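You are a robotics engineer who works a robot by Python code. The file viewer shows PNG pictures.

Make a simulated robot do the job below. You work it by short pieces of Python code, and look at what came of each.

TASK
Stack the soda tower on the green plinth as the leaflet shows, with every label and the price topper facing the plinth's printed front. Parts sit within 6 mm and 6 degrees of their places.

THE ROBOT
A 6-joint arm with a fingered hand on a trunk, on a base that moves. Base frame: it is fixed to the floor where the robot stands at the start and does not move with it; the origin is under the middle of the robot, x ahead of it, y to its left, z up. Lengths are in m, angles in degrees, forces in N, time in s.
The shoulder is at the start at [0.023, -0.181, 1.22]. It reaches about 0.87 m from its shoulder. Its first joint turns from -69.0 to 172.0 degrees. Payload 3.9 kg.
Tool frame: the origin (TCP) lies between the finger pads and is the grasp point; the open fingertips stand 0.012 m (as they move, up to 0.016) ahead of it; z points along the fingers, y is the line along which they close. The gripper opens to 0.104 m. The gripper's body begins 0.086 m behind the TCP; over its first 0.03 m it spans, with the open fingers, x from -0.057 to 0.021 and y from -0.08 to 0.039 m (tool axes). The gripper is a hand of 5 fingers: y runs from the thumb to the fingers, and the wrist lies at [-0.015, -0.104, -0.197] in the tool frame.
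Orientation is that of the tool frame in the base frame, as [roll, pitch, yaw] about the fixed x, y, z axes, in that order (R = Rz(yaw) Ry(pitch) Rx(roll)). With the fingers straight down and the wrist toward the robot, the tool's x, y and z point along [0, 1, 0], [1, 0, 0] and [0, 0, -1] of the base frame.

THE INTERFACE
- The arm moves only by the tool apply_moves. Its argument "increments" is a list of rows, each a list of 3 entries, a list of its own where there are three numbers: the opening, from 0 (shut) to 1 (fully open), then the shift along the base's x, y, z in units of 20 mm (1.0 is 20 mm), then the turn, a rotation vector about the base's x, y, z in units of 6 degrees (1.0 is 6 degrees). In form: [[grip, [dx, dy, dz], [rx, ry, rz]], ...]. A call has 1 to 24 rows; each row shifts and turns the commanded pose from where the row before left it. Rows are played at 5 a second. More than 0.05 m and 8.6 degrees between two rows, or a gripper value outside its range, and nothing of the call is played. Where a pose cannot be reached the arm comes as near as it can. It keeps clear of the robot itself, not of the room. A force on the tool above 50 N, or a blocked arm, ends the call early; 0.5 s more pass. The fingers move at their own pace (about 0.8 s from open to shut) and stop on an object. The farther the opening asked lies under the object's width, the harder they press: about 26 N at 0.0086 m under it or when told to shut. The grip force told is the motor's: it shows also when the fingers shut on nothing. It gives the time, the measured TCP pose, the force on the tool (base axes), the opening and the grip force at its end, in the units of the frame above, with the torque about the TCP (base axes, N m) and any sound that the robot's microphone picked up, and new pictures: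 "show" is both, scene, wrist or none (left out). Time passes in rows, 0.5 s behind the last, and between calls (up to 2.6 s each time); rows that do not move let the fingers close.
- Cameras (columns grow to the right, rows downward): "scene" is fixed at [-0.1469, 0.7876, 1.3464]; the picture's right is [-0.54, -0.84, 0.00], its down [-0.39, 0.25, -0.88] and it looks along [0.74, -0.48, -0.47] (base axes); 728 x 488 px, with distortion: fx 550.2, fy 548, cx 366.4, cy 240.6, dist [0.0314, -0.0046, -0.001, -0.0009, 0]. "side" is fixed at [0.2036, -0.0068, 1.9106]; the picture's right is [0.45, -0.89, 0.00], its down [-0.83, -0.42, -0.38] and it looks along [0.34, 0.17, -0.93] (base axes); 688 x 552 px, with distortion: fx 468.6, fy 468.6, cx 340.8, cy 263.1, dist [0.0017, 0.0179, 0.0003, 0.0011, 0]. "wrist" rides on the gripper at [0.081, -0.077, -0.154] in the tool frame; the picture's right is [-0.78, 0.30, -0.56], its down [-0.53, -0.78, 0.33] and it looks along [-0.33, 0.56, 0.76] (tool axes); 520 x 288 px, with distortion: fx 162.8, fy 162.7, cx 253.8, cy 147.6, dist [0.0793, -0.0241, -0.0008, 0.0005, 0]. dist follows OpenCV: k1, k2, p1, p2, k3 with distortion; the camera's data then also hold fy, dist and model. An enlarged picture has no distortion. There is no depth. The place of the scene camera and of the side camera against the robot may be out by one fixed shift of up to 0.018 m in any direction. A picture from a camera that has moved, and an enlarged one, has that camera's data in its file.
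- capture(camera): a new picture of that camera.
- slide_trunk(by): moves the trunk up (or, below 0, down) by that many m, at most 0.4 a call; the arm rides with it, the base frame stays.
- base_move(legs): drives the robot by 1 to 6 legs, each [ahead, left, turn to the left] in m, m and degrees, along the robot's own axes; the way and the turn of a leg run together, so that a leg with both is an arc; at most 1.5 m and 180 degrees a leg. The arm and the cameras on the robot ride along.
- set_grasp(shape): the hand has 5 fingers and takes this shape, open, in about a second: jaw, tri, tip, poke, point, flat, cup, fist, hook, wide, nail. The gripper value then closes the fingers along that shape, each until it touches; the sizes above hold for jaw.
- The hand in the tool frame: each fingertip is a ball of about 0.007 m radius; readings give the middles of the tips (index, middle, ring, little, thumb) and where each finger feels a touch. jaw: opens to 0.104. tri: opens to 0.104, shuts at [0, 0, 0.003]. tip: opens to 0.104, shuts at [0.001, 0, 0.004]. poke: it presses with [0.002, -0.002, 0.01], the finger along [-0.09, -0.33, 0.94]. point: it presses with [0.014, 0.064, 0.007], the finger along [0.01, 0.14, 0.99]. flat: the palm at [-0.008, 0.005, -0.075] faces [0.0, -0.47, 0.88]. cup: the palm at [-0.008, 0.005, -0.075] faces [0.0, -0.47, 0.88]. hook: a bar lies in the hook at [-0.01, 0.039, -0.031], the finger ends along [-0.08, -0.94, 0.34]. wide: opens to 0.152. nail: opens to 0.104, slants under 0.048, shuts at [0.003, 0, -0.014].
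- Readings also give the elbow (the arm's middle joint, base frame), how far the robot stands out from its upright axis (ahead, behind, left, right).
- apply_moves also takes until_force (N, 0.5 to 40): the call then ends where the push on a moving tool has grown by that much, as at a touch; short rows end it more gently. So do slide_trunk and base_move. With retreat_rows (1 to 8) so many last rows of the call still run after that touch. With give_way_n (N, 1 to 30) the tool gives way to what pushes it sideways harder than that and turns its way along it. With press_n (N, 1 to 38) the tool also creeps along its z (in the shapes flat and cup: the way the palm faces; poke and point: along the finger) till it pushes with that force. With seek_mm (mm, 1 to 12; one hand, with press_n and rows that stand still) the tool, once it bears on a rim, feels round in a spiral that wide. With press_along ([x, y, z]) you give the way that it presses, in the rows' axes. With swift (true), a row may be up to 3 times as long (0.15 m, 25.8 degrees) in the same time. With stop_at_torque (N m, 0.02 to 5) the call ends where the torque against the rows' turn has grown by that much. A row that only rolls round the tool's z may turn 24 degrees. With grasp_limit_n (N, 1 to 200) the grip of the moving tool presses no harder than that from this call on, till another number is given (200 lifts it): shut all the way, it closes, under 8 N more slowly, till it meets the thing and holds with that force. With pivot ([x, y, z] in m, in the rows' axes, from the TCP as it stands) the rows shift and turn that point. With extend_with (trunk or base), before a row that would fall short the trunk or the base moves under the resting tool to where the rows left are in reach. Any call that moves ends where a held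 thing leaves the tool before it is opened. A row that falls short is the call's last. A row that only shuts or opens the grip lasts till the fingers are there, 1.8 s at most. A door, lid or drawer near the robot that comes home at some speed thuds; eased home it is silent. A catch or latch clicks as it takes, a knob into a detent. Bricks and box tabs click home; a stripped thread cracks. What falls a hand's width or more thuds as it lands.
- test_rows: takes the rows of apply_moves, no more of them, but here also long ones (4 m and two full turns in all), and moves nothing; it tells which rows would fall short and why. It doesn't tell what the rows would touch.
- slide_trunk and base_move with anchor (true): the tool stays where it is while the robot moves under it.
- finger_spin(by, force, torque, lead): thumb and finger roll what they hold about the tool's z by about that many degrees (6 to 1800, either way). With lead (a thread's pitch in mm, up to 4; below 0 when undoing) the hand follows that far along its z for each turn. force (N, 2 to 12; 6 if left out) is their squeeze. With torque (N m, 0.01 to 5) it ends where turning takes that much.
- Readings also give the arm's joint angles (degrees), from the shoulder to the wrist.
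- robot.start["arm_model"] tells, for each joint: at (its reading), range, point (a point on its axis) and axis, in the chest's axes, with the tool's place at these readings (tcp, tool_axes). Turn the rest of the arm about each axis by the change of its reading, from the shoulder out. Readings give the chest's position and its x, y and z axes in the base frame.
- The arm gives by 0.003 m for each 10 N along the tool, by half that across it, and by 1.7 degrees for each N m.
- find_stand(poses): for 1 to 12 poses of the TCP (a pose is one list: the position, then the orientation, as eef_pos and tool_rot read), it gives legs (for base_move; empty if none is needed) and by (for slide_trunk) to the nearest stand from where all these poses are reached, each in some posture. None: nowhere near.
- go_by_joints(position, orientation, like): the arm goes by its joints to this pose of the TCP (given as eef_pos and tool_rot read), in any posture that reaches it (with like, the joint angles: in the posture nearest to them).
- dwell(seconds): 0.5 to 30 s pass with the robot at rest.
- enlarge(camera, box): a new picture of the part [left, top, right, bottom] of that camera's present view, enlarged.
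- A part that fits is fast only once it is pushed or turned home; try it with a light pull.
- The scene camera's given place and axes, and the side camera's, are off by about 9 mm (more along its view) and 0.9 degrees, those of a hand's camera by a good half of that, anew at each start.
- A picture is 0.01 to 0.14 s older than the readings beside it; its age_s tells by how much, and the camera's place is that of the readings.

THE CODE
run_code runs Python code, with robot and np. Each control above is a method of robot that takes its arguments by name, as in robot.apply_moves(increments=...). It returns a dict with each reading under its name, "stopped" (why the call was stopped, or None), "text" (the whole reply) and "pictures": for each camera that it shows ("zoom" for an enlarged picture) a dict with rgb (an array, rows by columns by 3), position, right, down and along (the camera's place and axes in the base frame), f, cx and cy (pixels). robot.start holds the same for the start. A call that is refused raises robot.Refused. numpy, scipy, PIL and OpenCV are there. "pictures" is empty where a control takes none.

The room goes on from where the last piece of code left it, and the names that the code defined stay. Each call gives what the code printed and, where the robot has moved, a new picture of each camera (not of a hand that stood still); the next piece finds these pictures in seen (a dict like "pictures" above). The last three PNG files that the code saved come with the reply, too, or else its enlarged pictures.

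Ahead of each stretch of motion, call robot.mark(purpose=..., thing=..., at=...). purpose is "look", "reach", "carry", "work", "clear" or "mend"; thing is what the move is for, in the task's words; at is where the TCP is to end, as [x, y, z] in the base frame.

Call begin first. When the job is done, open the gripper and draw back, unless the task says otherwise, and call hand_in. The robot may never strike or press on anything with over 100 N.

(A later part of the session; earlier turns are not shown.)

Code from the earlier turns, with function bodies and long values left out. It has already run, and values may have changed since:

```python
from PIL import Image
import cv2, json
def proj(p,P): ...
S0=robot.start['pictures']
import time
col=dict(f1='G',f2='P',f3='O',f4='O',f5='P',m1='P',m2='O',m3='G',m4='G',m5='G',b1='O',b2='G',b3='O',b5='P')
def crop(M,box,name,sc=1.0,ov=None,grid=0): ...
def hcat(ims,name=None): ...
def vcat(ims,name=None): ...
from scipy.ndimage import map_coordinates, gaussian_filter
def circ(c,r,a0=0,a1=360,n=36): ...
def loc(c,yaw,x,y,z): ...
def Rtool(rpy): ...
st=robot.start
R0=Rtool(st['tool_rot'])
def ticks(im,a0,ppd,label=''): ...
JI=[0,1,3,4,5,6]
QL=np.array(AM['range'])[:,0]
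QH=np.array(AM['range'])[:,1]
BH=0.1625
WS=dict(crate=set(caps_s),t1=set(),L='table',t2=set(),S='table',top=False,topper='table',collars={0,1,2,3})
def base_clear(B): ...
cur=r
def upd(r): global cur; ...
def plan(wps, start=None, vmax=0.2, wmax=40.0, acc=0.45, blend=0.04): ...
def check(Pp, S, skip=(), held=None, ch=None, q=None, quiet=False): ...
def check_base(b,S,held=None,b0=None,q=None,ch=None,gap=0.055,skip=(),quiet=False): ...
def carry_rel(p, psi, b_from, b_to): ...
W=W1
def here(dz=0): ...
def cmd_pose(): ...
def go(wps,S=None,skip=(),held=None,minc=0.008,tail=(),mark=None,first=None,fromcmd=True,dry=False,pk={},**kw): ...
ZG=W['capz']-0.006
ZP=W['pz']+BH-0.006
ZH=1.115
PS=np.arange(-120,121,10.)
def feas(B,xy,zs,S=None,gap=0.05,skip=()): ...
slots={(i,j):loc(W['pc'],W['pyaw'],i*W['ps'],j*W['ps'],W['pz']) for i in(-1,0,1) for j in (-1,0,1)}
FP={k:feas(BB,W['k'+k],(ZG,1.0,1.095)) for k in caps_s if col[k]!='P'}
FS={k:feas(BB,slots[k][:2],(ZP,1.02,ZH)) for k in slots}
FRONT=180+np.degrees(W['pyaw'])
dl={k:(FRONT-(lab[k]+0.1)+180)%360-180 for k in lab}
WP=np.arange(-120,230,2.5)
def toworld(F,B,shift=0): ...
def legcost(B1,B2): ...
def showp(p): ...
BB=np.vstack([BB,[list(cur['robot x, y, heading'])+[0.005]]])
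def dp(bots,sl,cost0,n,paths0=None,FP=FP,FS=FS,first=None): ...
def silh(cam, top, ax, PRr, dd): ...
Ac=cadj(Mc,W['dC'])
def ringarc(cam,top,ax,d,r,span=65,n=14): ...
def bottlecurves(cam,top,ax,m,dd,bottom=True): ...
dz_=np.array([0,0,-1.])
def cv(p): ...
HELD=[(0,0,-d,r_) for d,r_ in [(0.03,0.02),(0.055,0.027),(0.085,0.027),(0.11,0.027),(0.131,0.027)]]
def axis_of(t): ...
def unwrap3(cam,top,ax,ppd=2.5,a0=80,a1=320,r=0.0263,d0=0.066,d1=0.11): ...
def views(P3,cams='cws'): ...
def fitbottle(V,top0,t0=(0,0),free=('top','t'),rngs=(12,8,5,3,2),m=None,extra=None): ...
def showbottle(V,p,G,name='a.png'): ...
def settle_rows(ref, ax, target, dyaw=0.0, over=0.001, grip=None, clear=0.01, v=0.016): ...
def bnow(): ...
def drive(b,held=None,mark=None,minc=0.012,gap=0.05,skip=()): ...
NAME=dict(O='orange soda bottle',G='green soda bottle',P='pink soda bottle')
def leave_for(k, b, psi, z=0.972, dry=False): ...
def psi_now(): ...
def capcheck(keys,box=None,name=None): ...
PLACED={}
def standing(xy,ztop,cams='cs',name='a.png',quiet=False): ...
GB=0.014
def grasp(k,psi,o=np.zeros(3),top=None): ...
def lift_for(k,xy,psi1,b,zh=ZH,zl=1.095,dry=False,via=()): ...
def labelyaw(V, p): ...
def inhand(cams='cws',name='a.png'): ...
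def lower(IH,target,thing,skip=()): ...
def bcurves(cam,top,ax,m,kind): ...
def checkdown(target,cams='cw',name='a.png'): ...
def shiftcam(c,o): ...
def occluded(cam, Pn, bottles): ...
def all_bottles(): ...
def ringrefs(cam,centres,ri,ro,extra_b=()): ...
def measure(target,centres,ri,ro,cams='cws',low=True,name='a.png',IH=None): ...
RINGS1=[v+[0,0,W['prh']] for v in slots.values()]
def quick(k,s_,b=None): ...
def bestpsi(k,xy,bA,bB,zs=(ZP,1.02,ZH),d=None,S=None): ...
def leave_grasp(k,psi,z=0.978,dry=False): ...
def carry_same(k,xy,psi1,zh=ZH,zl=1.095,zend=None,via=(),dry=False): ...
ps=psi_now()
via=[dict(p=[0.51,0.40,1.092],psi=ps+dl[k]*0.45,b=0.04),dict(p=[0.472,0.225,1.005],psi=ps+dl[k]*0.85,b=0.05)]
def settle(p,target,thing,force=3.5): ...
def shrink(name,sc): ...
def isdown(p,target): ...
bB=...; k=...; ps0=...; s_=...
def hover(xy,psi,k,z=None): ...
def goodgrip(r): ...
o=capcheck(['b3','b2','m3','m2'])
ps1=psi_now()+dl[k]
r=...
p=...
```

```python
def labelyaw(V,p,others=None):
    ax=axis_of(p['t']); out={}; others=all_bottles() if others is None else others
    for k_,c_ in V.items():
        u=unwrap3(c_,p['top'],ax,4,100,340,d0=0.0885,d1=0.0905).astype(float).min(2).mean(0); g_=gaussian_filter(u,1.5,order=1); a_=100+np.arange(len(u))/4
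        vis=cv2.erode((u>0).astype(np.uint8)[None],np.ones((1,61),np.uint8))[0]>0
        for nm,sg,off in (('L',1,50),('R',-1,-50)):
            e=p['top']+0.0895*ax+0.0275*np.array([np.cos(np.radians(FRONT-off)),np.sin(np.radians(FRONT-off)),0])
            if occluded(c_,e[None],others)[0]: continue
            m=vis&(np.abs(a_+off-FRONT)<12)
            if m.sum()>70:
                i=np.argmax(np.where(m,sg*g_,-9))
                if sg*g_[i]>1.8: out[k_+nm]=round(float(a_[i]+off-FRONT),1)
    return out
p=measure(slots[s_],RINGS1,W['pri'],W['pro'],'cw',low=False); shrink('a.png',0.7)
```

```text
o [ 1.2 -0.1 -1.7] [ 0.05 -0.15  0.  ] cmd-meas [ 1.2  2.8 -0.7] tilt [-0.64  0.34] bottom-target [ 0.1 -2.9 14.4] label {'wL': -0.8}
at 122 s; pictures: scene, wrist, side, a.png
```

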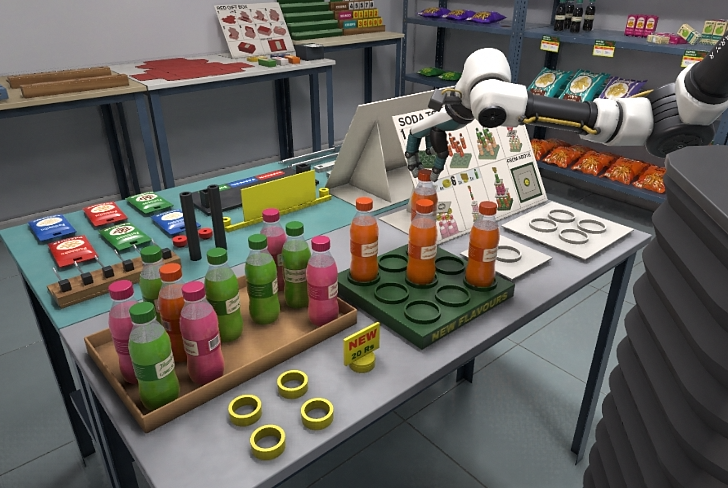

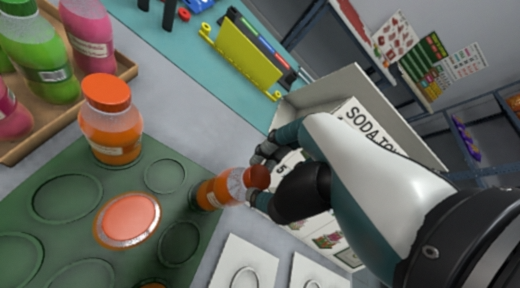

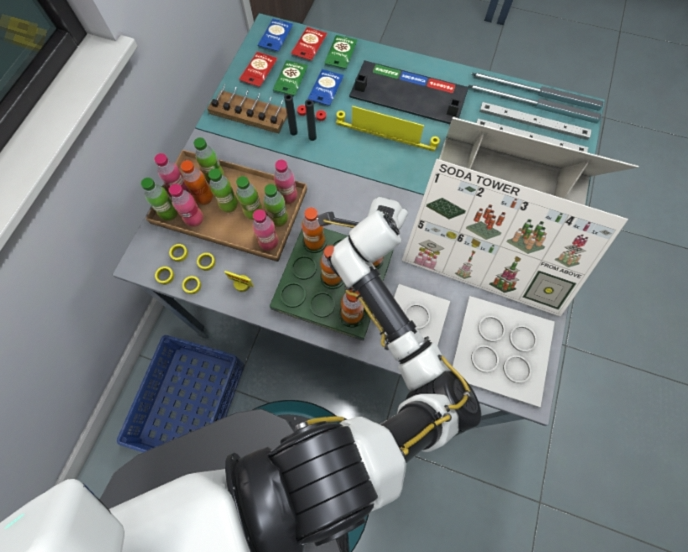

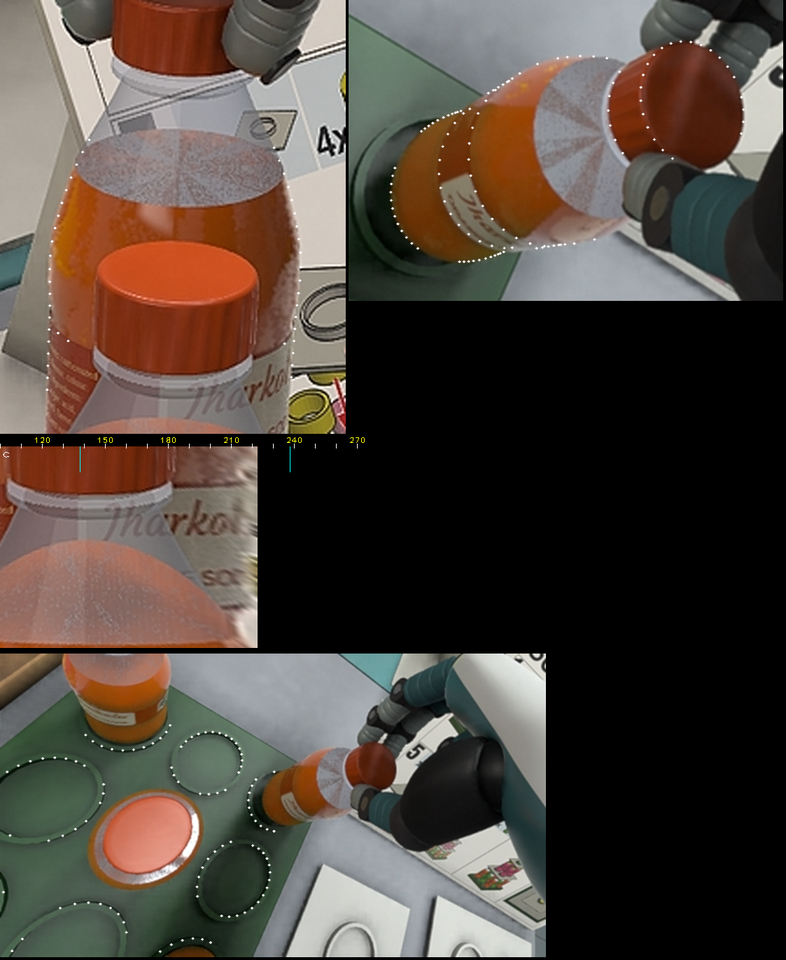

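```python
def settle(p,target,thing,force=3.5,lagf=0.6):
    ye=np.mean(list(p['ly'].values())) if p['ly'] else 0.
    lag=(cmd_pose()-here())*[lagf,lagf,0]
    rows,end=settle_rows(p['bottom']-p['o'][:3],p['ax'],target-p['o'][:3]-lag,-ye,over=0.0015)
    robot.mark(purpose='carry',thing=thing,at=end.tolist())
    r=upd(robot.apply_moves(increments=rows,until_force=force)); print('   settled: tcp',r['eef_pos'],'aim',end.round(4),'F',r['force'],'stop' if r['stopped'] else 'no stop'); return r
settle(p,slots[s_],NAME[col[k]])
p=measure(slots[s_],RINGS1,W['pri'],W['pro'],'cw'); shrink('a.png',0.55); print(isdown(p,slots[s_]))
k2='m2'
for bA,bB,d in [((0.14,0.12,80),(0.18,-0.06,95),189),((0.14,0.13,85),(0.17,-0.04,95),189),((0.14,0.12,80),(0.1,0.0,80),189),((0.14,0.12,95),(-0.1,0.1,42.5),-171),((0.12,0.125,95),(-0.08,0.09,45),-171)]:
    print(bA,bB,base_clear(np.array([bA,bB])).round(3),end=' '); bestpsi(k2,slots[(-1,1)][:2],bA,bB,d=d)
```

```text
settled: tcp [0.6454, 0.144, 0.9381] aim [0.6442 0.1393 0.9377] F [0.1, -0.4, -1.6] no stop
   o [ 0.5 -0.3 -1. ] [-0.02 -0.08 -0.02] cmd-meas [ 0.  -1.8 -0.9] tilt [-0.33  0.31] bottom-target [-1.4  1.8 -0.8] label {'wL': -0.1}
True
(0.14, 0.12, 80) (0.18, -0.06, 95) [0.052 0.061] m2 psi0 7.5 score 16.4 range [ 5.  12.5]
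(0.14, 0.13, 85) (0.17, -0.04, 95) [0.048 0.068] m2 psi0 17.5 score 14.2 range [15. 20.]
(0.14, 0.12, 80) (0.1, 0.0, 80) [0.052 0.108] m2 psi0 -2.5 score 6.7 range [-5.  0.]
(0.14, 0.12, 95) (-0.1, 0.1, 42.5) [0.058 0.042] m2 psi0 145.0 score 6.9 range [135. 145.]
(0.12, 0.125, 95) (-0.08, 0.09, 45) [0.049 0.051] m2 psi0 137.5 score 2.2 range [137.5 137.5]
at 124 s; pictures: scene, wrist, side, a.png
```

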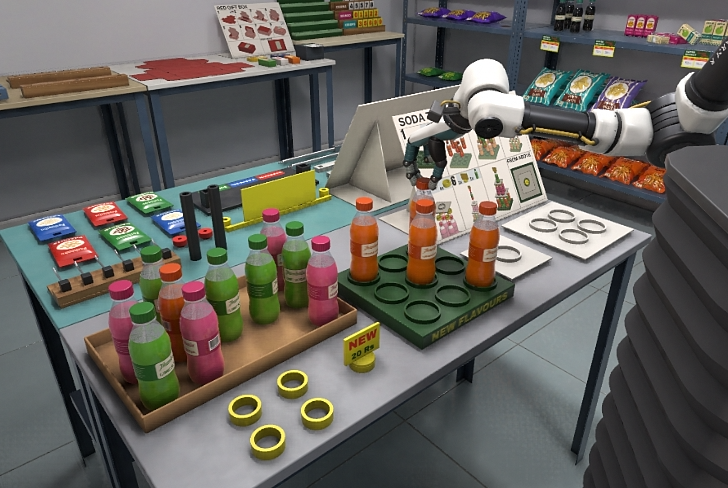

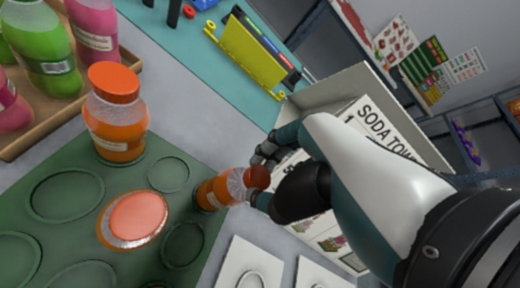

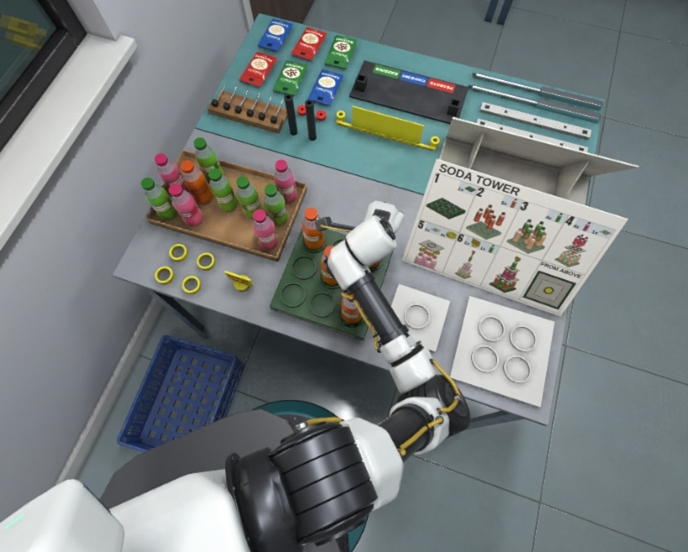

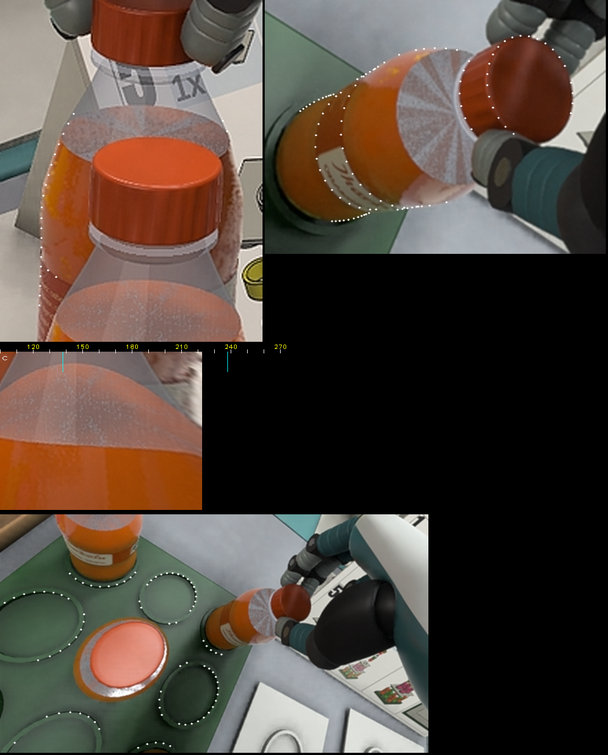

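```python
c=robot.capture(camera='wrist'); print(c['text']); print({k:v for k,v in c.items() if k not in('pictures','text')})
z=c['pictures']['wrist']; print(z['position'], here()+Rtool(cur['tool_rot'])@np.array([0.081,-0.077,-0.154]), z['age_s'])
zz=S0['wrist']; print(R0.T@(zz['position']-np.array(st['eef_pos'])), Rtool(cur['tool_rot']).T@(z['position']-here()))
print(cur['text'])
```

```text
taken
{'stopped': None, 'taken': ''}
[0.5528 0.209  1.0905] [0.5519 0.2096 1.0903] 0.079
[ 0.082  -0.0765 -0.1525] [ 0.0803 -0.0762 -0.1542]
clock: 123.6
eef_pos: [0.6454, 0.144, 0.9381]
tool_rot: [179.1, 0.4, 100.9]
force: [0.1, -0.4, -1.6]
wrist_torque: [0.0, 0.02, -0.02]
finger_gap: 0.0222
grip_force: 24.7
shape: tri
fingertips: [[0.0089, 0.0184, 0.0027], [-0.0089, 0.0178, 0.0025], [-0.0251, -0.0047, -0.0657], [-0.0372, -0.0064, -0.0704], [-0.0007, -0.0179, 0.0023]]
touch: [[0.0071, 0.0145, 0.0029], [-0.007, 0.0142, 0.0041], -, -, [0.0003, -0.0141, 0.0022]]
joint angles: [-2.7, 36.7, 0.0, 105.3, 8.5, -74.5, 49.7]
elbow: [0.3223, -0.1086, 1.0786]
joints allow a turn about the tool's z of: [80.0, -140.0]
trunk travel left (down, up): [-0.449, 0.008]
robot x, y, heading: [0.0167, 0.1123, 49.8]
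stands out: [0.472, 0.316, 0.296, 0.526]
chest position: [0.0008, 0.0885, 1.3454]
chest axes: [[0.6423, 0.7664, -0.0007], [-0.7664, 0.6423, 0.0036], [0.0032, -0.0018, 1.0]]
at 124 s; pictures: none, as the robot has not moved
```

```python
def bright(im,gm=0.5): return (255*(im/255.)**gm).astype(np.uint8)
ims=[]
for cc,s2 in [(loc(W['Lc'],W['Lyaw'],-0.078,0.078,0.75),1),(loc(W['Lc'],W['Lyaw'],0.078,0.078,0.75),1),(loc(W['Sc'],W['Syaw'],-0.039,0.039,0.75),1)]:
    u=proj(Ac,cc)[0]; ov=[(proj(Ac,circ(cc,rr,80,230,9)[0]),c_) for rr,c_ in [(0.022,(255,0,0)),(0.026,(0,255,0)),(0.030,(0,0,255))]]
    ims.append(bright(crop(Ac,[u[0]-90,u[1]-35,u[0]+70,u[1]+55],None,3.2,ov)))
hcat(ims,'a.png');
```

```text
at 124 s; pictures: a.png
```

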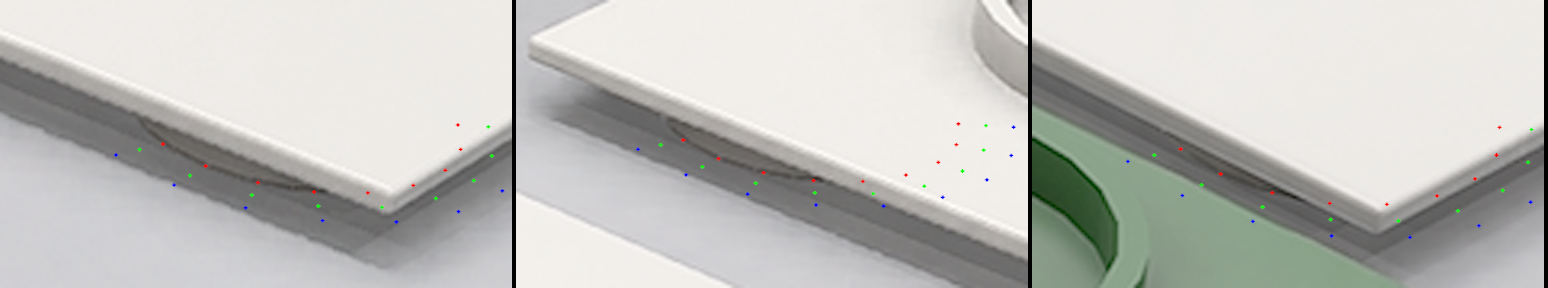

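```python
WS['t1']=WS['t1']|{s_}
k='m2'; s_=(-1,1); bA=(0.14,0.12,80); bB=(0.18,-0.06,95); ps0=8.; dl['m2']=189.0
r=leave_for(k,bA,ps0,z=0.98)
if r: r=drive(bA,mark=('reach',NAME[col[k]],np.r_[W['k'+k],0.98]))
if r:
    PLACED[(1,-1)]=standing(slots[(1,-1)][:2],W['pz']+BH,'cs',name=None); PLACED[(-1,-1)]=standing(slots[(-1,-1)][:2],W['pz']+BH,'cs',name=None)
    o=capcheck(['m2','m1','b2','f2'],name='a.png'); print('cap offset',o)
    V=views(np.r_[W['km2'],0.84],'cs'); vcat([ticks(unwrap3(V[c_],np.r_[W['km2'],W['capz']],dz_,3,80,320),80,3,c_) for c_ in 'cs'],'b.png')
```

```text
rows 10 IK True qmargin 27 dq/row 12 qend [42, 6, 57, -30, -85, 68] {'arm': (0.014, (1, -1), 0, 40), 'tips': (0.005, (1, -1), 4, 1)}
t 127.0 tcp [0.6906, 0.3247, 0.9816] rot [-179.8, -0.2, 67.9] psi -22.1 F [0.1, 0.1, 0.9] gap 0.0459 gf 0.0 q [41.6, 5.9, 0.0, 59.0, -29.8, -86.1, 67.0] base [0.0167, 0.1123, 49.8] ch [0.0026, 0.0921, 1.3461]  
    ["joints allow a turn about the tool's z of: [30.0, -130.0]"]
   target [  0.6898   0.3248   0.98   -22.2   ] err [ 0.0008 -0.0001  0.0016]
  base leg [ 0.06 -0.11 30.2 ] tcp end [0.613 0.643 0.985] {'arm': (0.069, (1, 1), 0, 31), 'tips': (0.047, (1, 1), 0, 2), 'base': 0.041}
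t 128.8 tcp [0.6119, 0.651, 0.9801] rot [-179.8, -0.1, 98.9] psi 8.9 F [0.0, 1.1, 1.1] gap 0.0459 gf 0.0 q [41.4, 5.7, 0.0, 59.4, -30.1, -86.4, 66.9] base [0.1404, 0.1252, 80.9] ch [0.143, 0.0993, 1.3448]  
standing [0.6473 0.1412 0.9414] off mm [-0.3  1.  -0.7]
standing [0.4938 0.1191 0.9419] off mm [ 0.8  0.9 -0.1]
cap offset [-0.0023  0.0006 -0.0005]
at 129 s; pictures: scene, wrist, side, a.png, b.png
```

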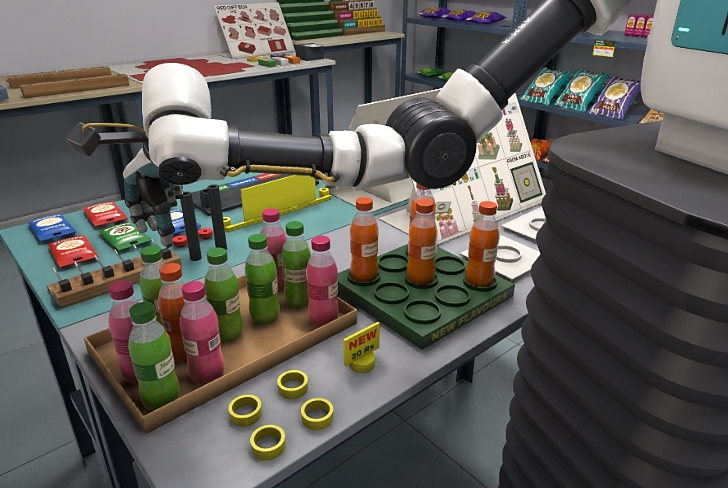

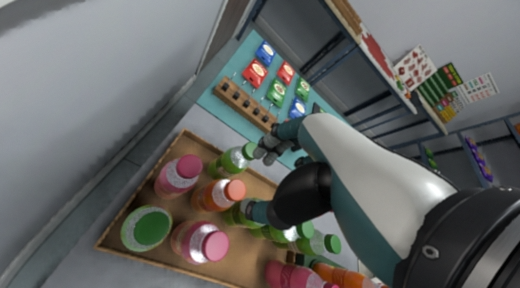

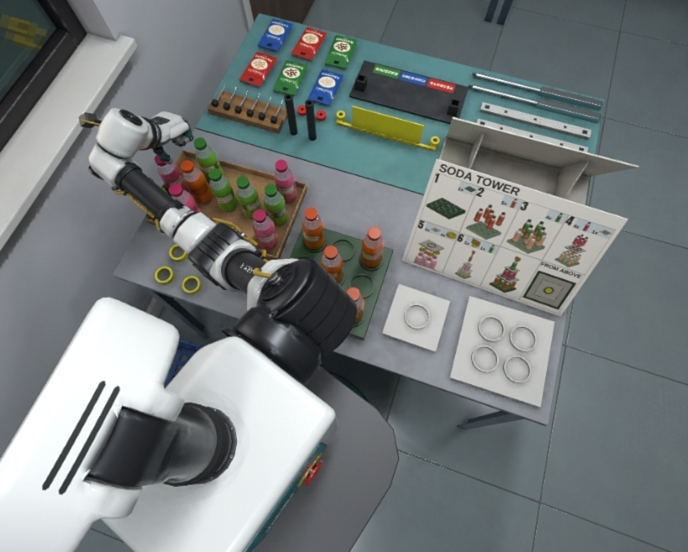

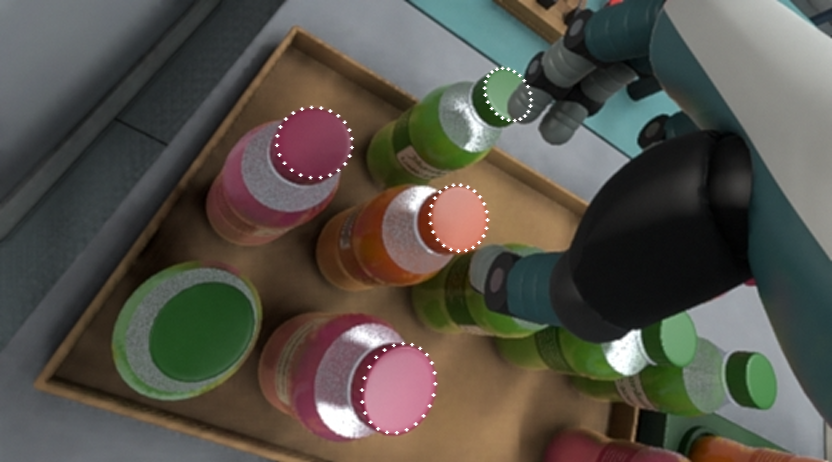

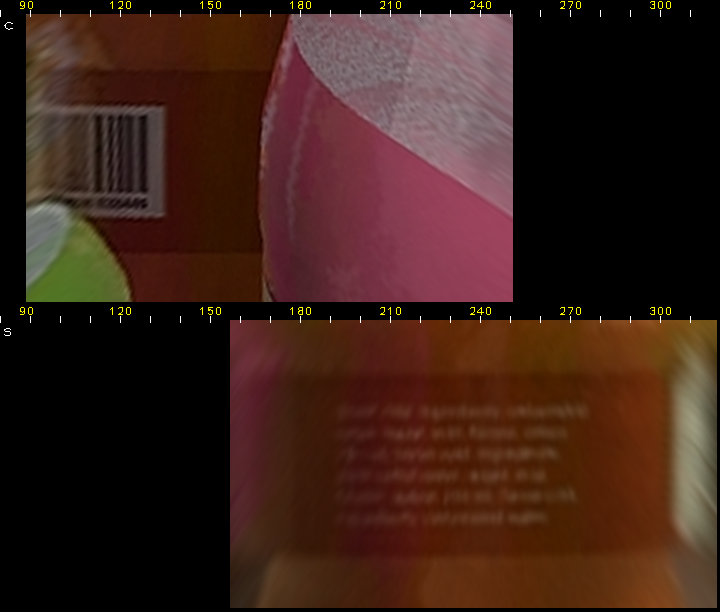

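```python
S_=dict(WS); S_['crate']=WS['crate']-{k}
g0=np.r_[W['km2'],ZG]; pre,pp=carry_rel(np.r_[slots[s_][:2],1.06],ps0+189,bnow(),bB); print(pre,pp)
def m2path(g0,ps0,pre,pp): return [dict(p=[g0[0],g0[1],1.095],psi=ps0+15,b=0.012),dict(p=[0.575,0.60,1.10],psi=ps0+105,b=0.05),dict(p=[pre[0]+0.02,pre[1]+0.045,1.095],psi=pp-12,b=0.03),dict(p=pre,psi=pp)]
Pp=plan(m2path(g0,ps0,pre,pp),dict(p=g0,psi=ps0,g=GB),acc=0.35); ok,Qs,out=check(Pp,S_,held=HELD); print(Qs[::6].round())
check_base(bB,S_,held=HELD,q=Qs[-1]);
```

```text
[0.5039 0.377  1.06  ] 182.9
  rows 29 IK True qmargin 18 dq/row 9 qend [-3, 79, 122, 114, -81, -72] {'arm': (0.02, 'b2', 0, 37), 'tips': (0.023, 'f2', 2, 2), 'held': (0.017, 'f2', 0, 1)}
[[ 39.   6.   0.  50. -31. -77.  74.]
 [ 38.   7.   0.  63. -27. -85.  63.]
 [ 43.   9.   0.  76. -23. -96.  47.]
 [ 40.  13.   0.  86. -12. -96.  32.]
 [ 36.  19.   0.  96.   8. -95.  16.]
 [ 33.  27.   0. 100.  30. -94.   1.]
 [ 33.  34.   0.  98.  50. -95. -16.]
 [ 26.  45.   0. 105.  74. -95. -30.]
 [ 17.  60.   0. 112.  96. -92. -46.]
 [  3.  75.   0. 119. 112. -85. -66.]]
  base leg [-0.184 -0.046 14.1  ] tcp end [0.471 0.273 1.06 ] {'arm': (0.154, (0, 0), 20, 31), 'tips': (0.131, (0, 0), 20, 2), 'held': (0.039, 'f5', 0, 4), 'base': 0.052}
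at 129 s; pictures: none, as the robot has not moved
```

```python
r=grasp(k,ps0,o); ps0=psi_now(); ps1=ps0+189
if goodgrip(r):
    WS['crate']=WS['crate']-{k}; h=here(); pre,pp=carry_rel(np.r_[slots[s_][:2],1.07],ps1-14,bnow(),bB)
    wp=[dict(p=[h[0],h[1],1.097],psi=ps0+36,b=0.012),dict(p=[0.58,0.585,1.10],psi=ps0+100,b=0.05),dict(p=[pre[0]+0.015,pre[1]+0.035,1.095],psi=pp-8,b=0.03),dict(p=pre,psi=pp)]
    r=go(wp,held=HELD,mark=('carry',NAME[col[k]]),pk=dict(acc=0.4,wmax=42))
if goodgrip(r): r=drive(bB,held=HELD,mark=('carry',NAME[col[k]],np.r_[slots[s_][:2],1.07]))
if goodgrip(r): r=hover(slots[s_][:2],ps1,k)
if goodgrip(r): p=measure(slots[s_],RINGS1,W['pri'],W['pro'],'cw',low=False); shrink('a.png',0.7)
```

```text
rows 5 IK True qmargin 29 dq/row 2 qend [39, 6, 51, -31, -77, 74] {'arm': (0.016, 'b2', 10, 37), 'tips': (0.013, 'f2', 9, 2)}
t 132.3 tcp [0.6129, 0.6413, 0.9097] rot [-179.8, -0.1, 98.3] psi 8.3 F [-0.3, 0.6, 0.8] gap 0.0226 gf 18.3 q [38.5, 5.8, 0.0, 50.8, -30.6, -77.0, 73.4] base [0.1404, 0.1252, 80.9] ch [0.1411, 0.0981, 1.346]  
    ['touch: [[0.0074, 0.0142, 0.0044], [-0.0061, 0.0134, 0.0036], -, -, [-0.0005, -0.0141, 0.0018]]', "joints allow a turn about the tool's z of: [30.0, -120.0]"]
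   target [0.6132 0.6426 0.9104 8.    ] err [-0.0003 -0.0013 -0.0007]
  rows 23 IK False qmargin 21 dq/row 43 qend [-17, 102, 123, 127, -53, -72] {'arm': (0.02, 'f2', 0, 31), 'tips': (0.02, 'f2', 1, 2), 'held': (0.014, 'f2', 0, 1)}
NOT RUN
at 132 s; pictures: scene, wrist, side
```

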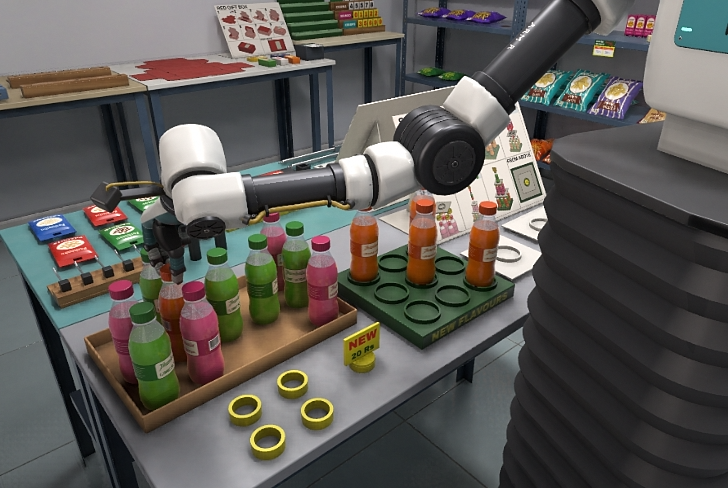

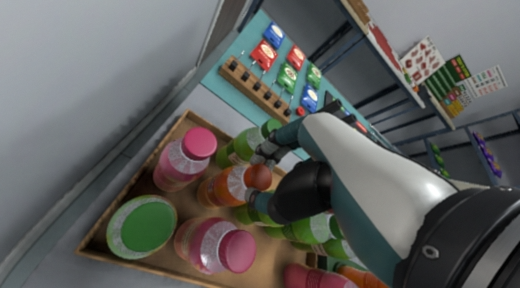

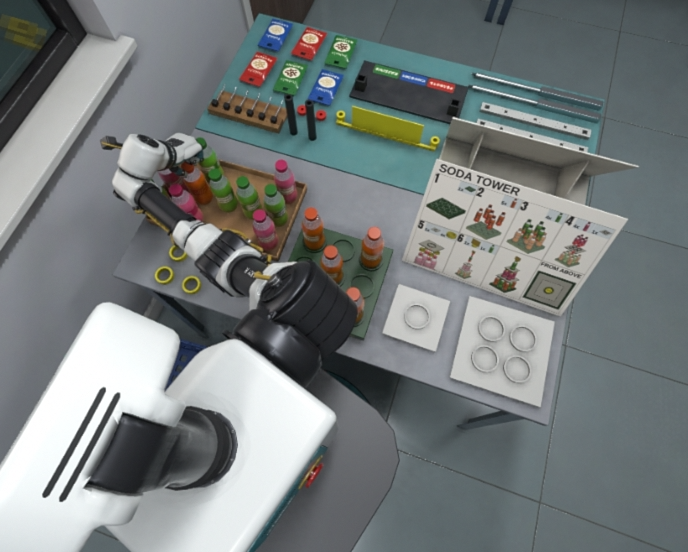

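```python
pre,pp=carry_rel(np.r_[slots[s_][:2],1.06],ps1,bnow(),bB)
wp=[dict(p=[h[0],h[1],1.097],psi=ps0+39,b=0.012),dict(p=[0.585,0.595,1.10],psi=ps0+105,b=0.05),dict(p=[pre[0]+0.02,pre[1]+0.045,1.09],psi=pp-9,b=0.03),dict(p=pre,psi=pp)]
r=go(wp,held=HELD,mark=('carry',NAME[col[k]]),pk=dict(acc=0.45,wmax=42.3,vmax=0.21))
if goodgrip(r): r=drive(bB,held=HELD,mark=('carry',NAME[col[k]],np.r_[slots[s_][:2],1.06]))
if goodgrip(r): r=hover(slots[s_][:2],ps1,k)
if goodgrip(r): p=measure(slots[s_],RINGS1,W['pri'],W['pro'],'cw',low=False); shrink('a.png',0.7)
```

```text
rows 24 IK True qmargin 20 dq/row 11 qend [-2, 77, 121, 113, -83, -72] {'arm': (0.02, 'f2', 0, 31), 'tips': (0.02, 'f2', 1, 2), 'held': (0.014, 'f2', 0, 1)}
t 138.3 tcp [0.5047, 0.3761, 1.0598] rot [179.8, -0.4, -87.2] psi -177.2 F [-0.6, -0.2, -3.0] gap 0.022 gf 23.7 q [-0.6, 75.5, 0.0, 121.7, 112.2, -84.9, -70.3] base [0.1404, 0.1252, 80.9] ch [0.1429, 0.0956, 1.3453]  
    ['touch: [[0.0065, 0.0139, 0.0028], [-0.0085, 0.0138, 0.0027], -, -, [0.0005, -0.014, 0.0011]]', "joints allow a turn about the tool's z of: [0.0, -20.0]"]
   target [  0.5039   0.377    1.06   183.2003] err [ 0.0008 -0.0009 -0.0002]
  base leg [-0.184 -0.046 14.1  ] tcp end [0.469 0.271 1.061] {'arm': (0.155, (0, 0), 20, 31), 'tips': (0.132, (0, 0), 20, 2), 'held': (0.041, 'f5', 0, 4), 'base': 0.052}
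t 140.6 tcp [0.4734, 0.2697, 1.0607] rot [-180.0, -0.3, -73.0] psi -163.0 F [-0.4, -1.2, -2.4] gap 0.022 gf 23.4 q [-0.9, 76.1, 0.0, 121.8, 112.4, -84.2, -70.5] base [0.182, -0.0658, 95.0] ch [0.1897, -0.0917, 1.3452]  
    ['touch: [[0.0067, 0.0148, 0.0024], [-0.0061, 0.0137, 0.0029], -, -, [0.0001, -0.0142, 0.0021]]']
  rows 6 IK True qmargin 20 dq/row 6 qend [-3, 53, 113, 91, -95, -78] {'arm': (0.077, (0, 0), 12, 31), 'tips': (0.074, (0, 0), 12, 2), 'held': (0.055, (0, 0), 4, 4)}
t 142.2 tcp [0.4721, 0.2735, 0.9517] rot [-180.0, -0.4, -73.1] psi -163.1 F [0.9, 0.3, -1.6] gap 0.022 gf 23.5 q [-3.1, 53.0, 0.0, 113.9, 91.0, -94.8, -77.3] base [0.1819, -0.0658, 95.0] ch [0.1881, -0.0908, 1.3455]  
    ['touch: [[0.0071, 0.0147, 0.003], [-0.0063, 0.0139, 0.0033], -, -, [0.0003, -0.0137, 0.0019]]', "joints allow a turn about the tool's z of: [30.0, -10.0]"]
   target [  0.4712   0.2728   0.953  197.3003] err [ 0.0009  0.0007 -0.0013]
   o [-2.2 -4.4 -1.2] [ 0.01 -0.01  0.16] cmd-meas [-0.8 -0.9  0.9] tilt [-0.03 -0.33] bottom-target [ 0.5 -2.5 15.4] label {'cL': -1.8}
at 142 s; pictures: scene, wrist, side, a.png
```

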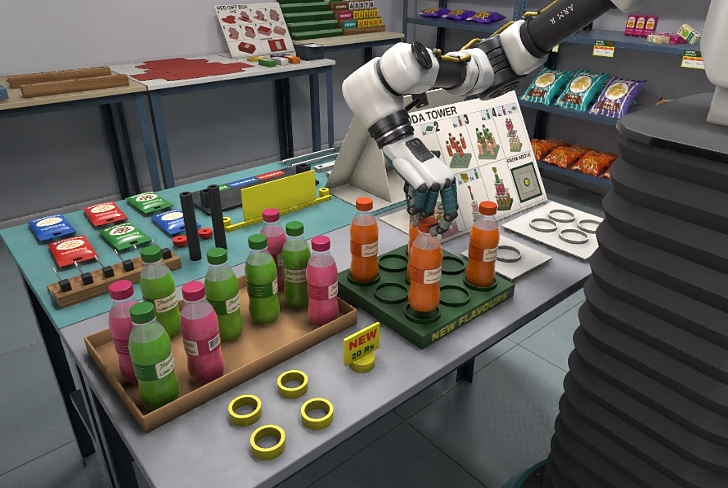

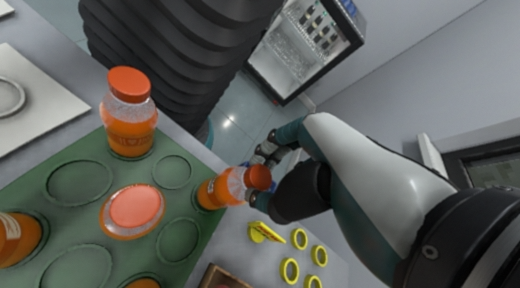

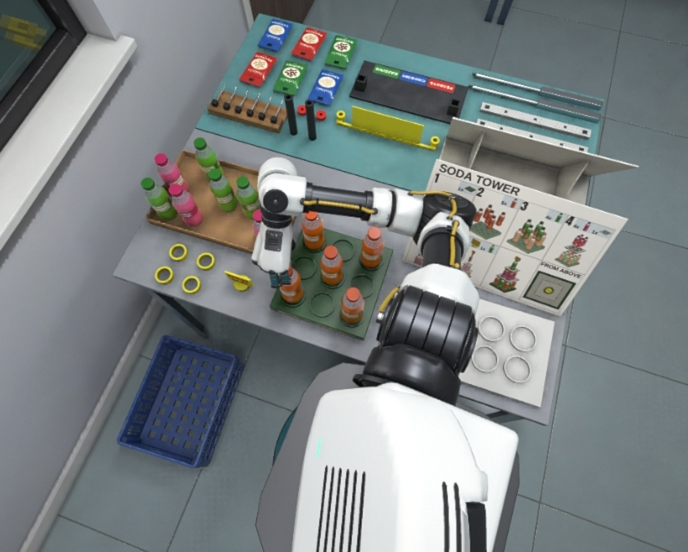

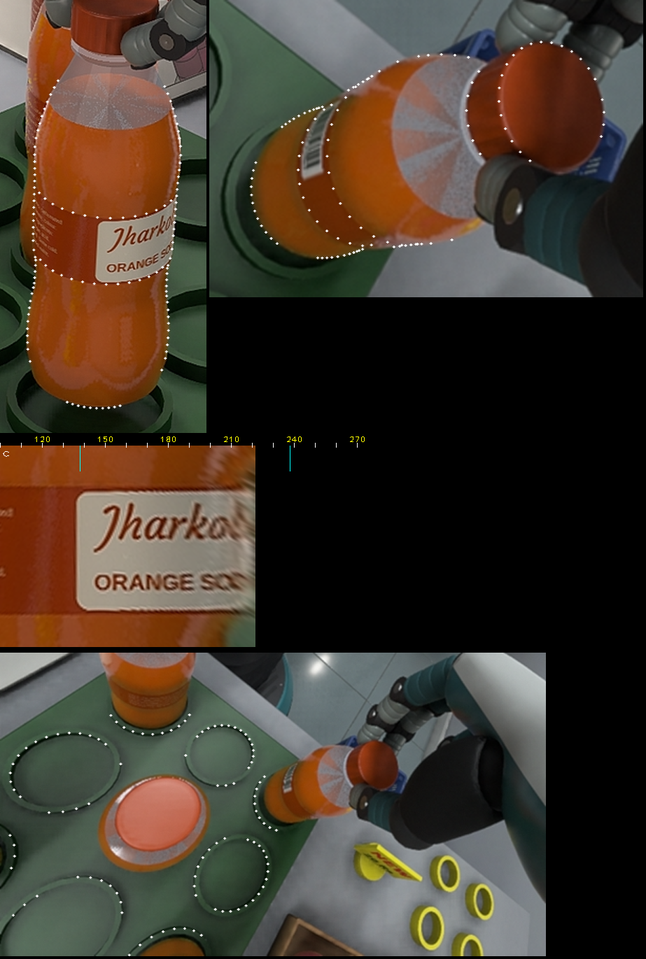

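```python
settle(p,slots[s_],NAME[col[k]],lagf=0.5)
p=measure(slots[s_],RINGS1,W['pri'],W['pro'],'cw'); shrink('a.png',0.45); print(isdown(p,slots[s_]))
WS['t1']=WS['t1']|{s_}
BB[-1]=list(bnow())+[0.005]
for k_ in FP: FP[k_][-1]=feas(BB[-1:],W['k'+k_],(ZG,1.0,1.095))[0]
for k_ in FS: FS[k_][-1]=feas(BB[-1:],slots[k_][:2],(ZP,1.02,ZH))[0]
LC=legcost(BB,BB)
for THR in (13,16):
    c0_=np.full(len(BB),1e4); c0_[-1]=0
    L2=dp(['f1','m3','m4','m5','b2'],[(-1,0),(1,0),(0,1),(0,-1)],c0_,4)
    for key,(c,p_) in L2.items():
        j=c.argmin()
        if c[j]<min(v[0].min() for v in L2.values())+3.5: print(THR,'left:',{'f1','m3','m4','m5','b2'}-set(key[0]),c[j].round(1)); showp(p_[j])
```

```text
settled: tcp [0.4713, 0.276, 0.936] aim [0.472  0.2754 0.9348] F [0.1, 0.3, -2.6] no stop
   o [-0.6 -4.5 -0.5] [0.15 0.01 0.04] cmd-meas [-0.1 -1.1 -0.5] tilt [-0.05  0.41] bottom-target [ 0.4  1.8 -0.5] label {'cL': 0.4}
True
13 left: {'b2'} 13.4
   m3 (1, 0) [ 0.1819 -0.0658 95.    ] [ 0.06  0.06 57.5 ]  [ 22.  88. -34.]
   m5 (-1, 0) [ 0.06  0.06 57.5 ] [ 0.06  0.06 57.5 ] same [17. 98. 42.]
   f1 (0, 1) [ 0.1   0.14 72.5 ] [ 0.02  0.12 57.5 ]  [ 14.  98. -38.]
   m4 (0, -1) [ 0.02  0.12 57.5 ] [-0.06  0.1  50.  ]  [ 20.  75. -62.]
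13 left: {'m3'} 16.6
   b2 (1, 0) [ 0.18  0.06 87.5 ] [ 0.06  0.06 57.5 ]  [ 18.  68. -12.]
   m5 (-1, 0) [ 0.06  0.06 57.5 ] [ 0.06  0.06 57.5 ] same [17. 98. 42.]
   f1 (0, 1) [ 0.1   0.14 72.5 ] [ 0.02  0.12 57.5 ]  [ 14.  98. -38.]
   m4 (0, -1) [ 0.02  0.12 57.5 ] [-0.06  0.1  50.  ]  [ 20.  75. -62.]
13 left: {'f1'} 13.6
   m3 (1, 0) [ 0.1819 -0.0658 95.    ] [ 0.1  0.  65. ]  [ 16.  80. -34.]
   m5 (-1, 0) [ 0.1  0.  65. ] [ 0.1  0.  65. ] same [ 16. 108.  42.]
   b2 (0, 1) [ 0.1   0.14 80.  ] [ 0.02  0.12 57.5 ]  [ 14.  72. -12.]
   m4 (0, -1) [ 0.02  0.12 57.5 ] [-0.06  0.1  50.  ]  [ 20.  75. -62.]
16 left: {'b2'} 13.6
   m3 (1, 0) [ 0.1819 -0.0658 95.    ] [ 0.06  0.06 57.5 ]  [ 22.  88. -34.]
   m5 (-1, 0) [ 0.06  0.06 57.5 ] [ 0.06  0.06 57.5 ] same [17. 98. 42.]
   f1 (0, 1) [ 0.1   0.14 80.  ] [ 0.02  0.12 57.5 ]  [ 17. 112. -38.]
   m4 (0, -1) [ 0.02  0.12 57.5 ] [-0.06  0.1  50.  ]  [ 20.  75. -62.]
16 left: {'m3'} 16.8
   b2 (1, 0) [ 0.18  0.06 87.5 ] [ 0.06  0.06 57.5 ]  [ 18.  68. -12.]
   m5 (-1, 0) [ 0.06  0.06 57.5 ] [ 0.06  0.06 57.5 ] same [17. 98. 42.]
   f1 (0, 1) [ 0.1   0.14 80.  ] [ 0.02  0.12 57.5 ]  [ 17. 112. -38.]
   m4 (0, -1) [ 0.02  0.12 57.5 ] [-0.06  0.1  50.  ]  [ 20.  75. -62.]
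16 left: {'f1'} 13.9
   m3 (1, 0) [ 0.1819 -0.0658 95.    ] [ 0.06  0.06 57.5 ]  [ 22.  88. -34.]
   m5 (-1, 0) [ 0.06  0.06 57.5 ] [ 0.06  0.06 57.5 ] same [17. 98. 42.]
   b2 (0, 1) [ 0.14  0.14 80.  ] [ 0.02  0.12 57.5 ]  [ 19.  92. -12.]
   m4 (0, -1) [ 0.02  0.12 57.5 ] [-0.06  0.1  50.  ]  [ 20.  75. -62.]
at 144 s; pictures: scene, wrist, side, a.png
```

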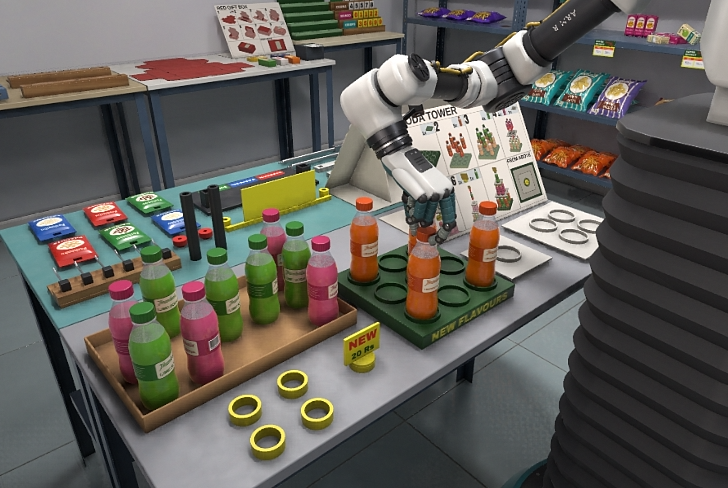

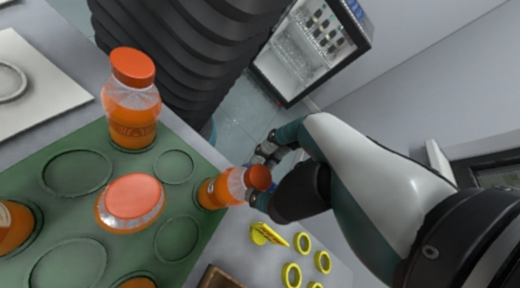

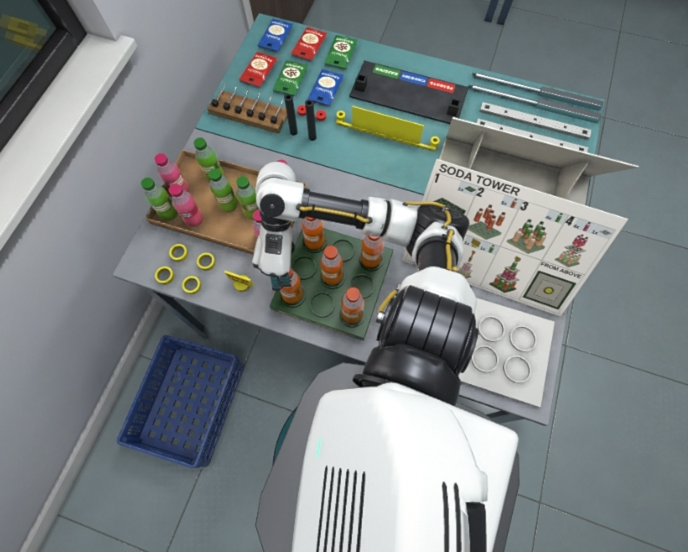

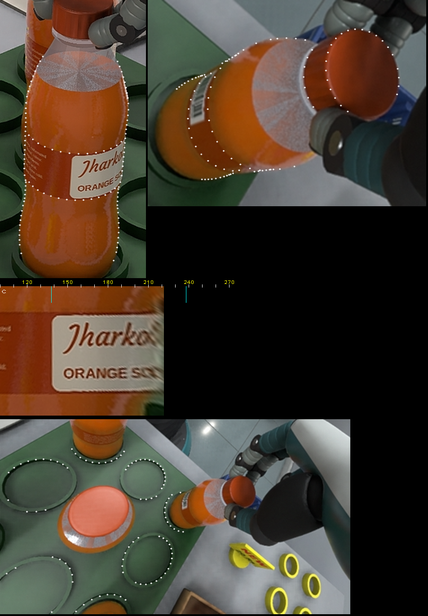

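```python
def leave_grasp(k,psi,z=0.982,via=(),dry=False,stop=False):
    h=here(); tgt=np.r_[W['k'+k],W['capz']-0.0045]
    wp=[dict(p=[h[0],h[1],max(z,h[2]+0.04)],psi=psi_now(),b=0.015)]+list(via)+[dict(p=np.r_[tgt[:2],z],psi=psi,b=0.03),dict(p=tgt+[0,0,0.025],psi=psi,b=0.005),dict(p=tgt,psi=psi,v=0.07)]
    return go(wp,first=0.046,skip=[k],tail=[GB],mark=('reach',NAME[col[k]]),dry=dry,minc=0.005)
k='m3'; s_=(1,0); bB=(0.06,0.06,57.5); ps0=bestpsi(k,slots[s_][:2],bnow(),bB); ps0=92
r=leave_grasp(k,ps0,via=[dict(p=[0.54,0.42,0.985],psi=160,b=0.06)])
ps1=psi_now()+dl[k]
if goodgrip(r): r=lift_for(k,slots[s_][:2],ps1,bB)
if goodgrip(r): r=drive(bB,held=HELD,mark=('carry',NAME[col[k]],np.r_[slots[s_][:2],ZH]))
if goodgrip(r): IH=inhand('cw'); shrink('a.png',0.6)
```

```text
m3 psi0 87.5 score 21.7 range [70. 95.]
  rows 21 IK True qmargin 16 dq/row 7 qend [40, 29, 47, 33, -55, -20] {'arm': (0.014, (-1, 1), 0, 37), 'tips': (0.006, (-1, 1), 4, 0)}
t 151.5 tcp [0.6284, 0.5686, 0.9105] rot [-179.6, 0.0, -178.2] psi 91.8 F [-0.8, 0.7, -2.4] gap 0.0228 gf 22.7 q [38.7, 29.0, 0.0, 50.0, 32.5, -56.8, -17.9] base [0.1819, -0.0658, 95.0] ch [0.188, -0.0882, 1.3461]  
    ['touch: [[0.0073, 0.0152, 0.0039], [-0.0068, 0.0128, 0.0039], -, -, [-0.0008, -0.0141, 0.0033]]', "joints allow a turn about the tool's z of: [80.0, -20.0]"]
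   target [ 0.6264  0.5676  0.9108 92.    ] err [ 0.002   0.001  -0.0003]
  rows 13 IK False qmargin 20 dq/row 22 qend [-12, 91, 124, 60, -50, 44] {'arm': (0.025, 'm4', 0, 31), 'tips': (0.026, 'm4', 0, 2), 'held': (0.02, 'm4', 0, 1)}
NOT RUN
at 151 s; pictures: scene, wrist, side
```

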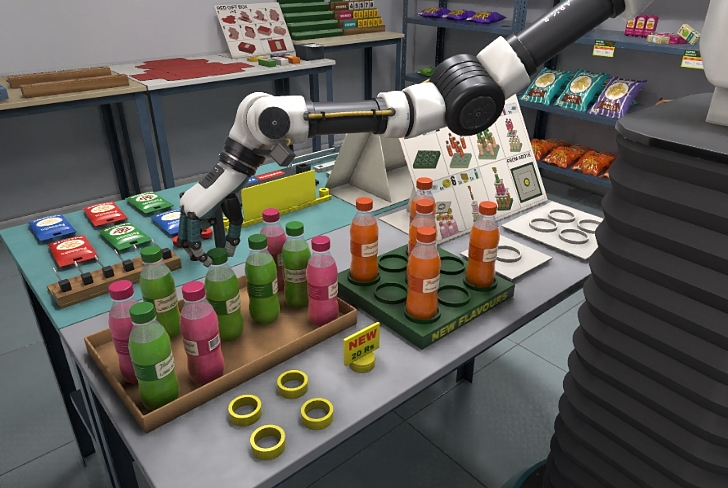

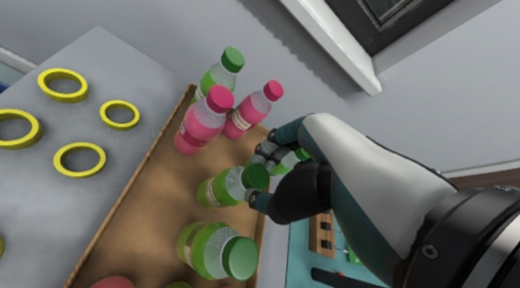

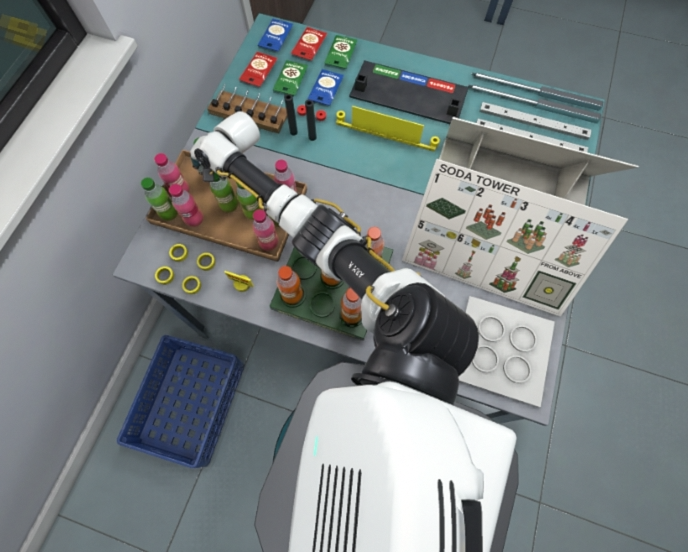

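```python
def qmargin(Q):
    m=np.minimum(Q-QL,QH-Q)[:,JI]; m[:,2]=np.minimum(m[:,2],Q[:,3]-22); return np.minimum(np.minimum(m.min(1),np.abs(Q[:,5])-12),(80-Q[:,1]))
t0=time.time()
for k_ in ('m4','m5','b2','f1'): FP[k_]=feas(BB,W['k'+k_],(ZG,1.0,1.095))
for k_ in [(-1,0),(1,0),(0,1),(0,-1)]: FS[k_]=feas(BB,slots[k_][:2],(ZP,1.02,ZH))
FP['m3']=np.full_like(FP['m4'],-50.); FP['m3'][-1]=np.where(np.abs(PS+BB[-1,2]-95)<11,40,-50)
_tw=toworld
def toworld(F,B,shift=0):
    o=_tw(F,B,shift)
    if F is FP.get('m3') or (len(F)==1 and F.max()==40): o=np.where((np.abs(WP-91.8)<2.5)&(o>0),40,-50)
    return o
for THR in (13,16):
    L2=dp(['m3','m4','m5','b2'],[(-1,0),(1,0),(0,1),(0,-1)],c0_,4,first=len(BB)-1)
    for key,(c,p_) in L2.items():
        js=[j for j in np.argsort(c) if p_[j] and p_[j][0][0]=='m3']; j=js[0]; print(THR,c[j].round(1)); showp(p_[j])
toworld=_tw; print(time.time()-t0)
```

```text
13 14.1
   m3 (1, 0) [ 0.1819 -0.0658 95.    ] [ 0.06  0.06 50.  ]  [ 17.  92. -34.]
   m5 (-1, 0) [ 0.06  0.06 50.  ] [ 0.06  0.06 50.  ] same [14. 78. 42.]
   b2 (0, 1) [ 0.1   0.14 80.  ] [ 0.02  0.12 57.5 ]  [ 13.  68. -12.]
   m4 (0, -1) [ 0.02  0.12 57.5 ] [-0.06  0.1  50.  ]  [ 19.  72. -62.]
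16 15.3
   m3 (1, 0) [ 0.1819 -0.0658 95.    ] [ 0.02  0.12 42.5 ]  [ 18.  92. -34.]
   m5 (-1, 0) [ 0.02  0.12 42.5 ] [ 0.02  0.12 42.5 ] same [16. 68. 42.]
   b2 (0, 1) [ 0.14  0.14 80.  ] [ 0.06  0.06 57.5 ]  [ 17.  95. -12.]
   m4 (0, -1) [ 0.06  0.06 57.5 ] [-0.06  0.   35.  ]  [ 16.  58. -62.]
13.54490876197815
at 151 s; pictures: none, as the robot has not moved
```

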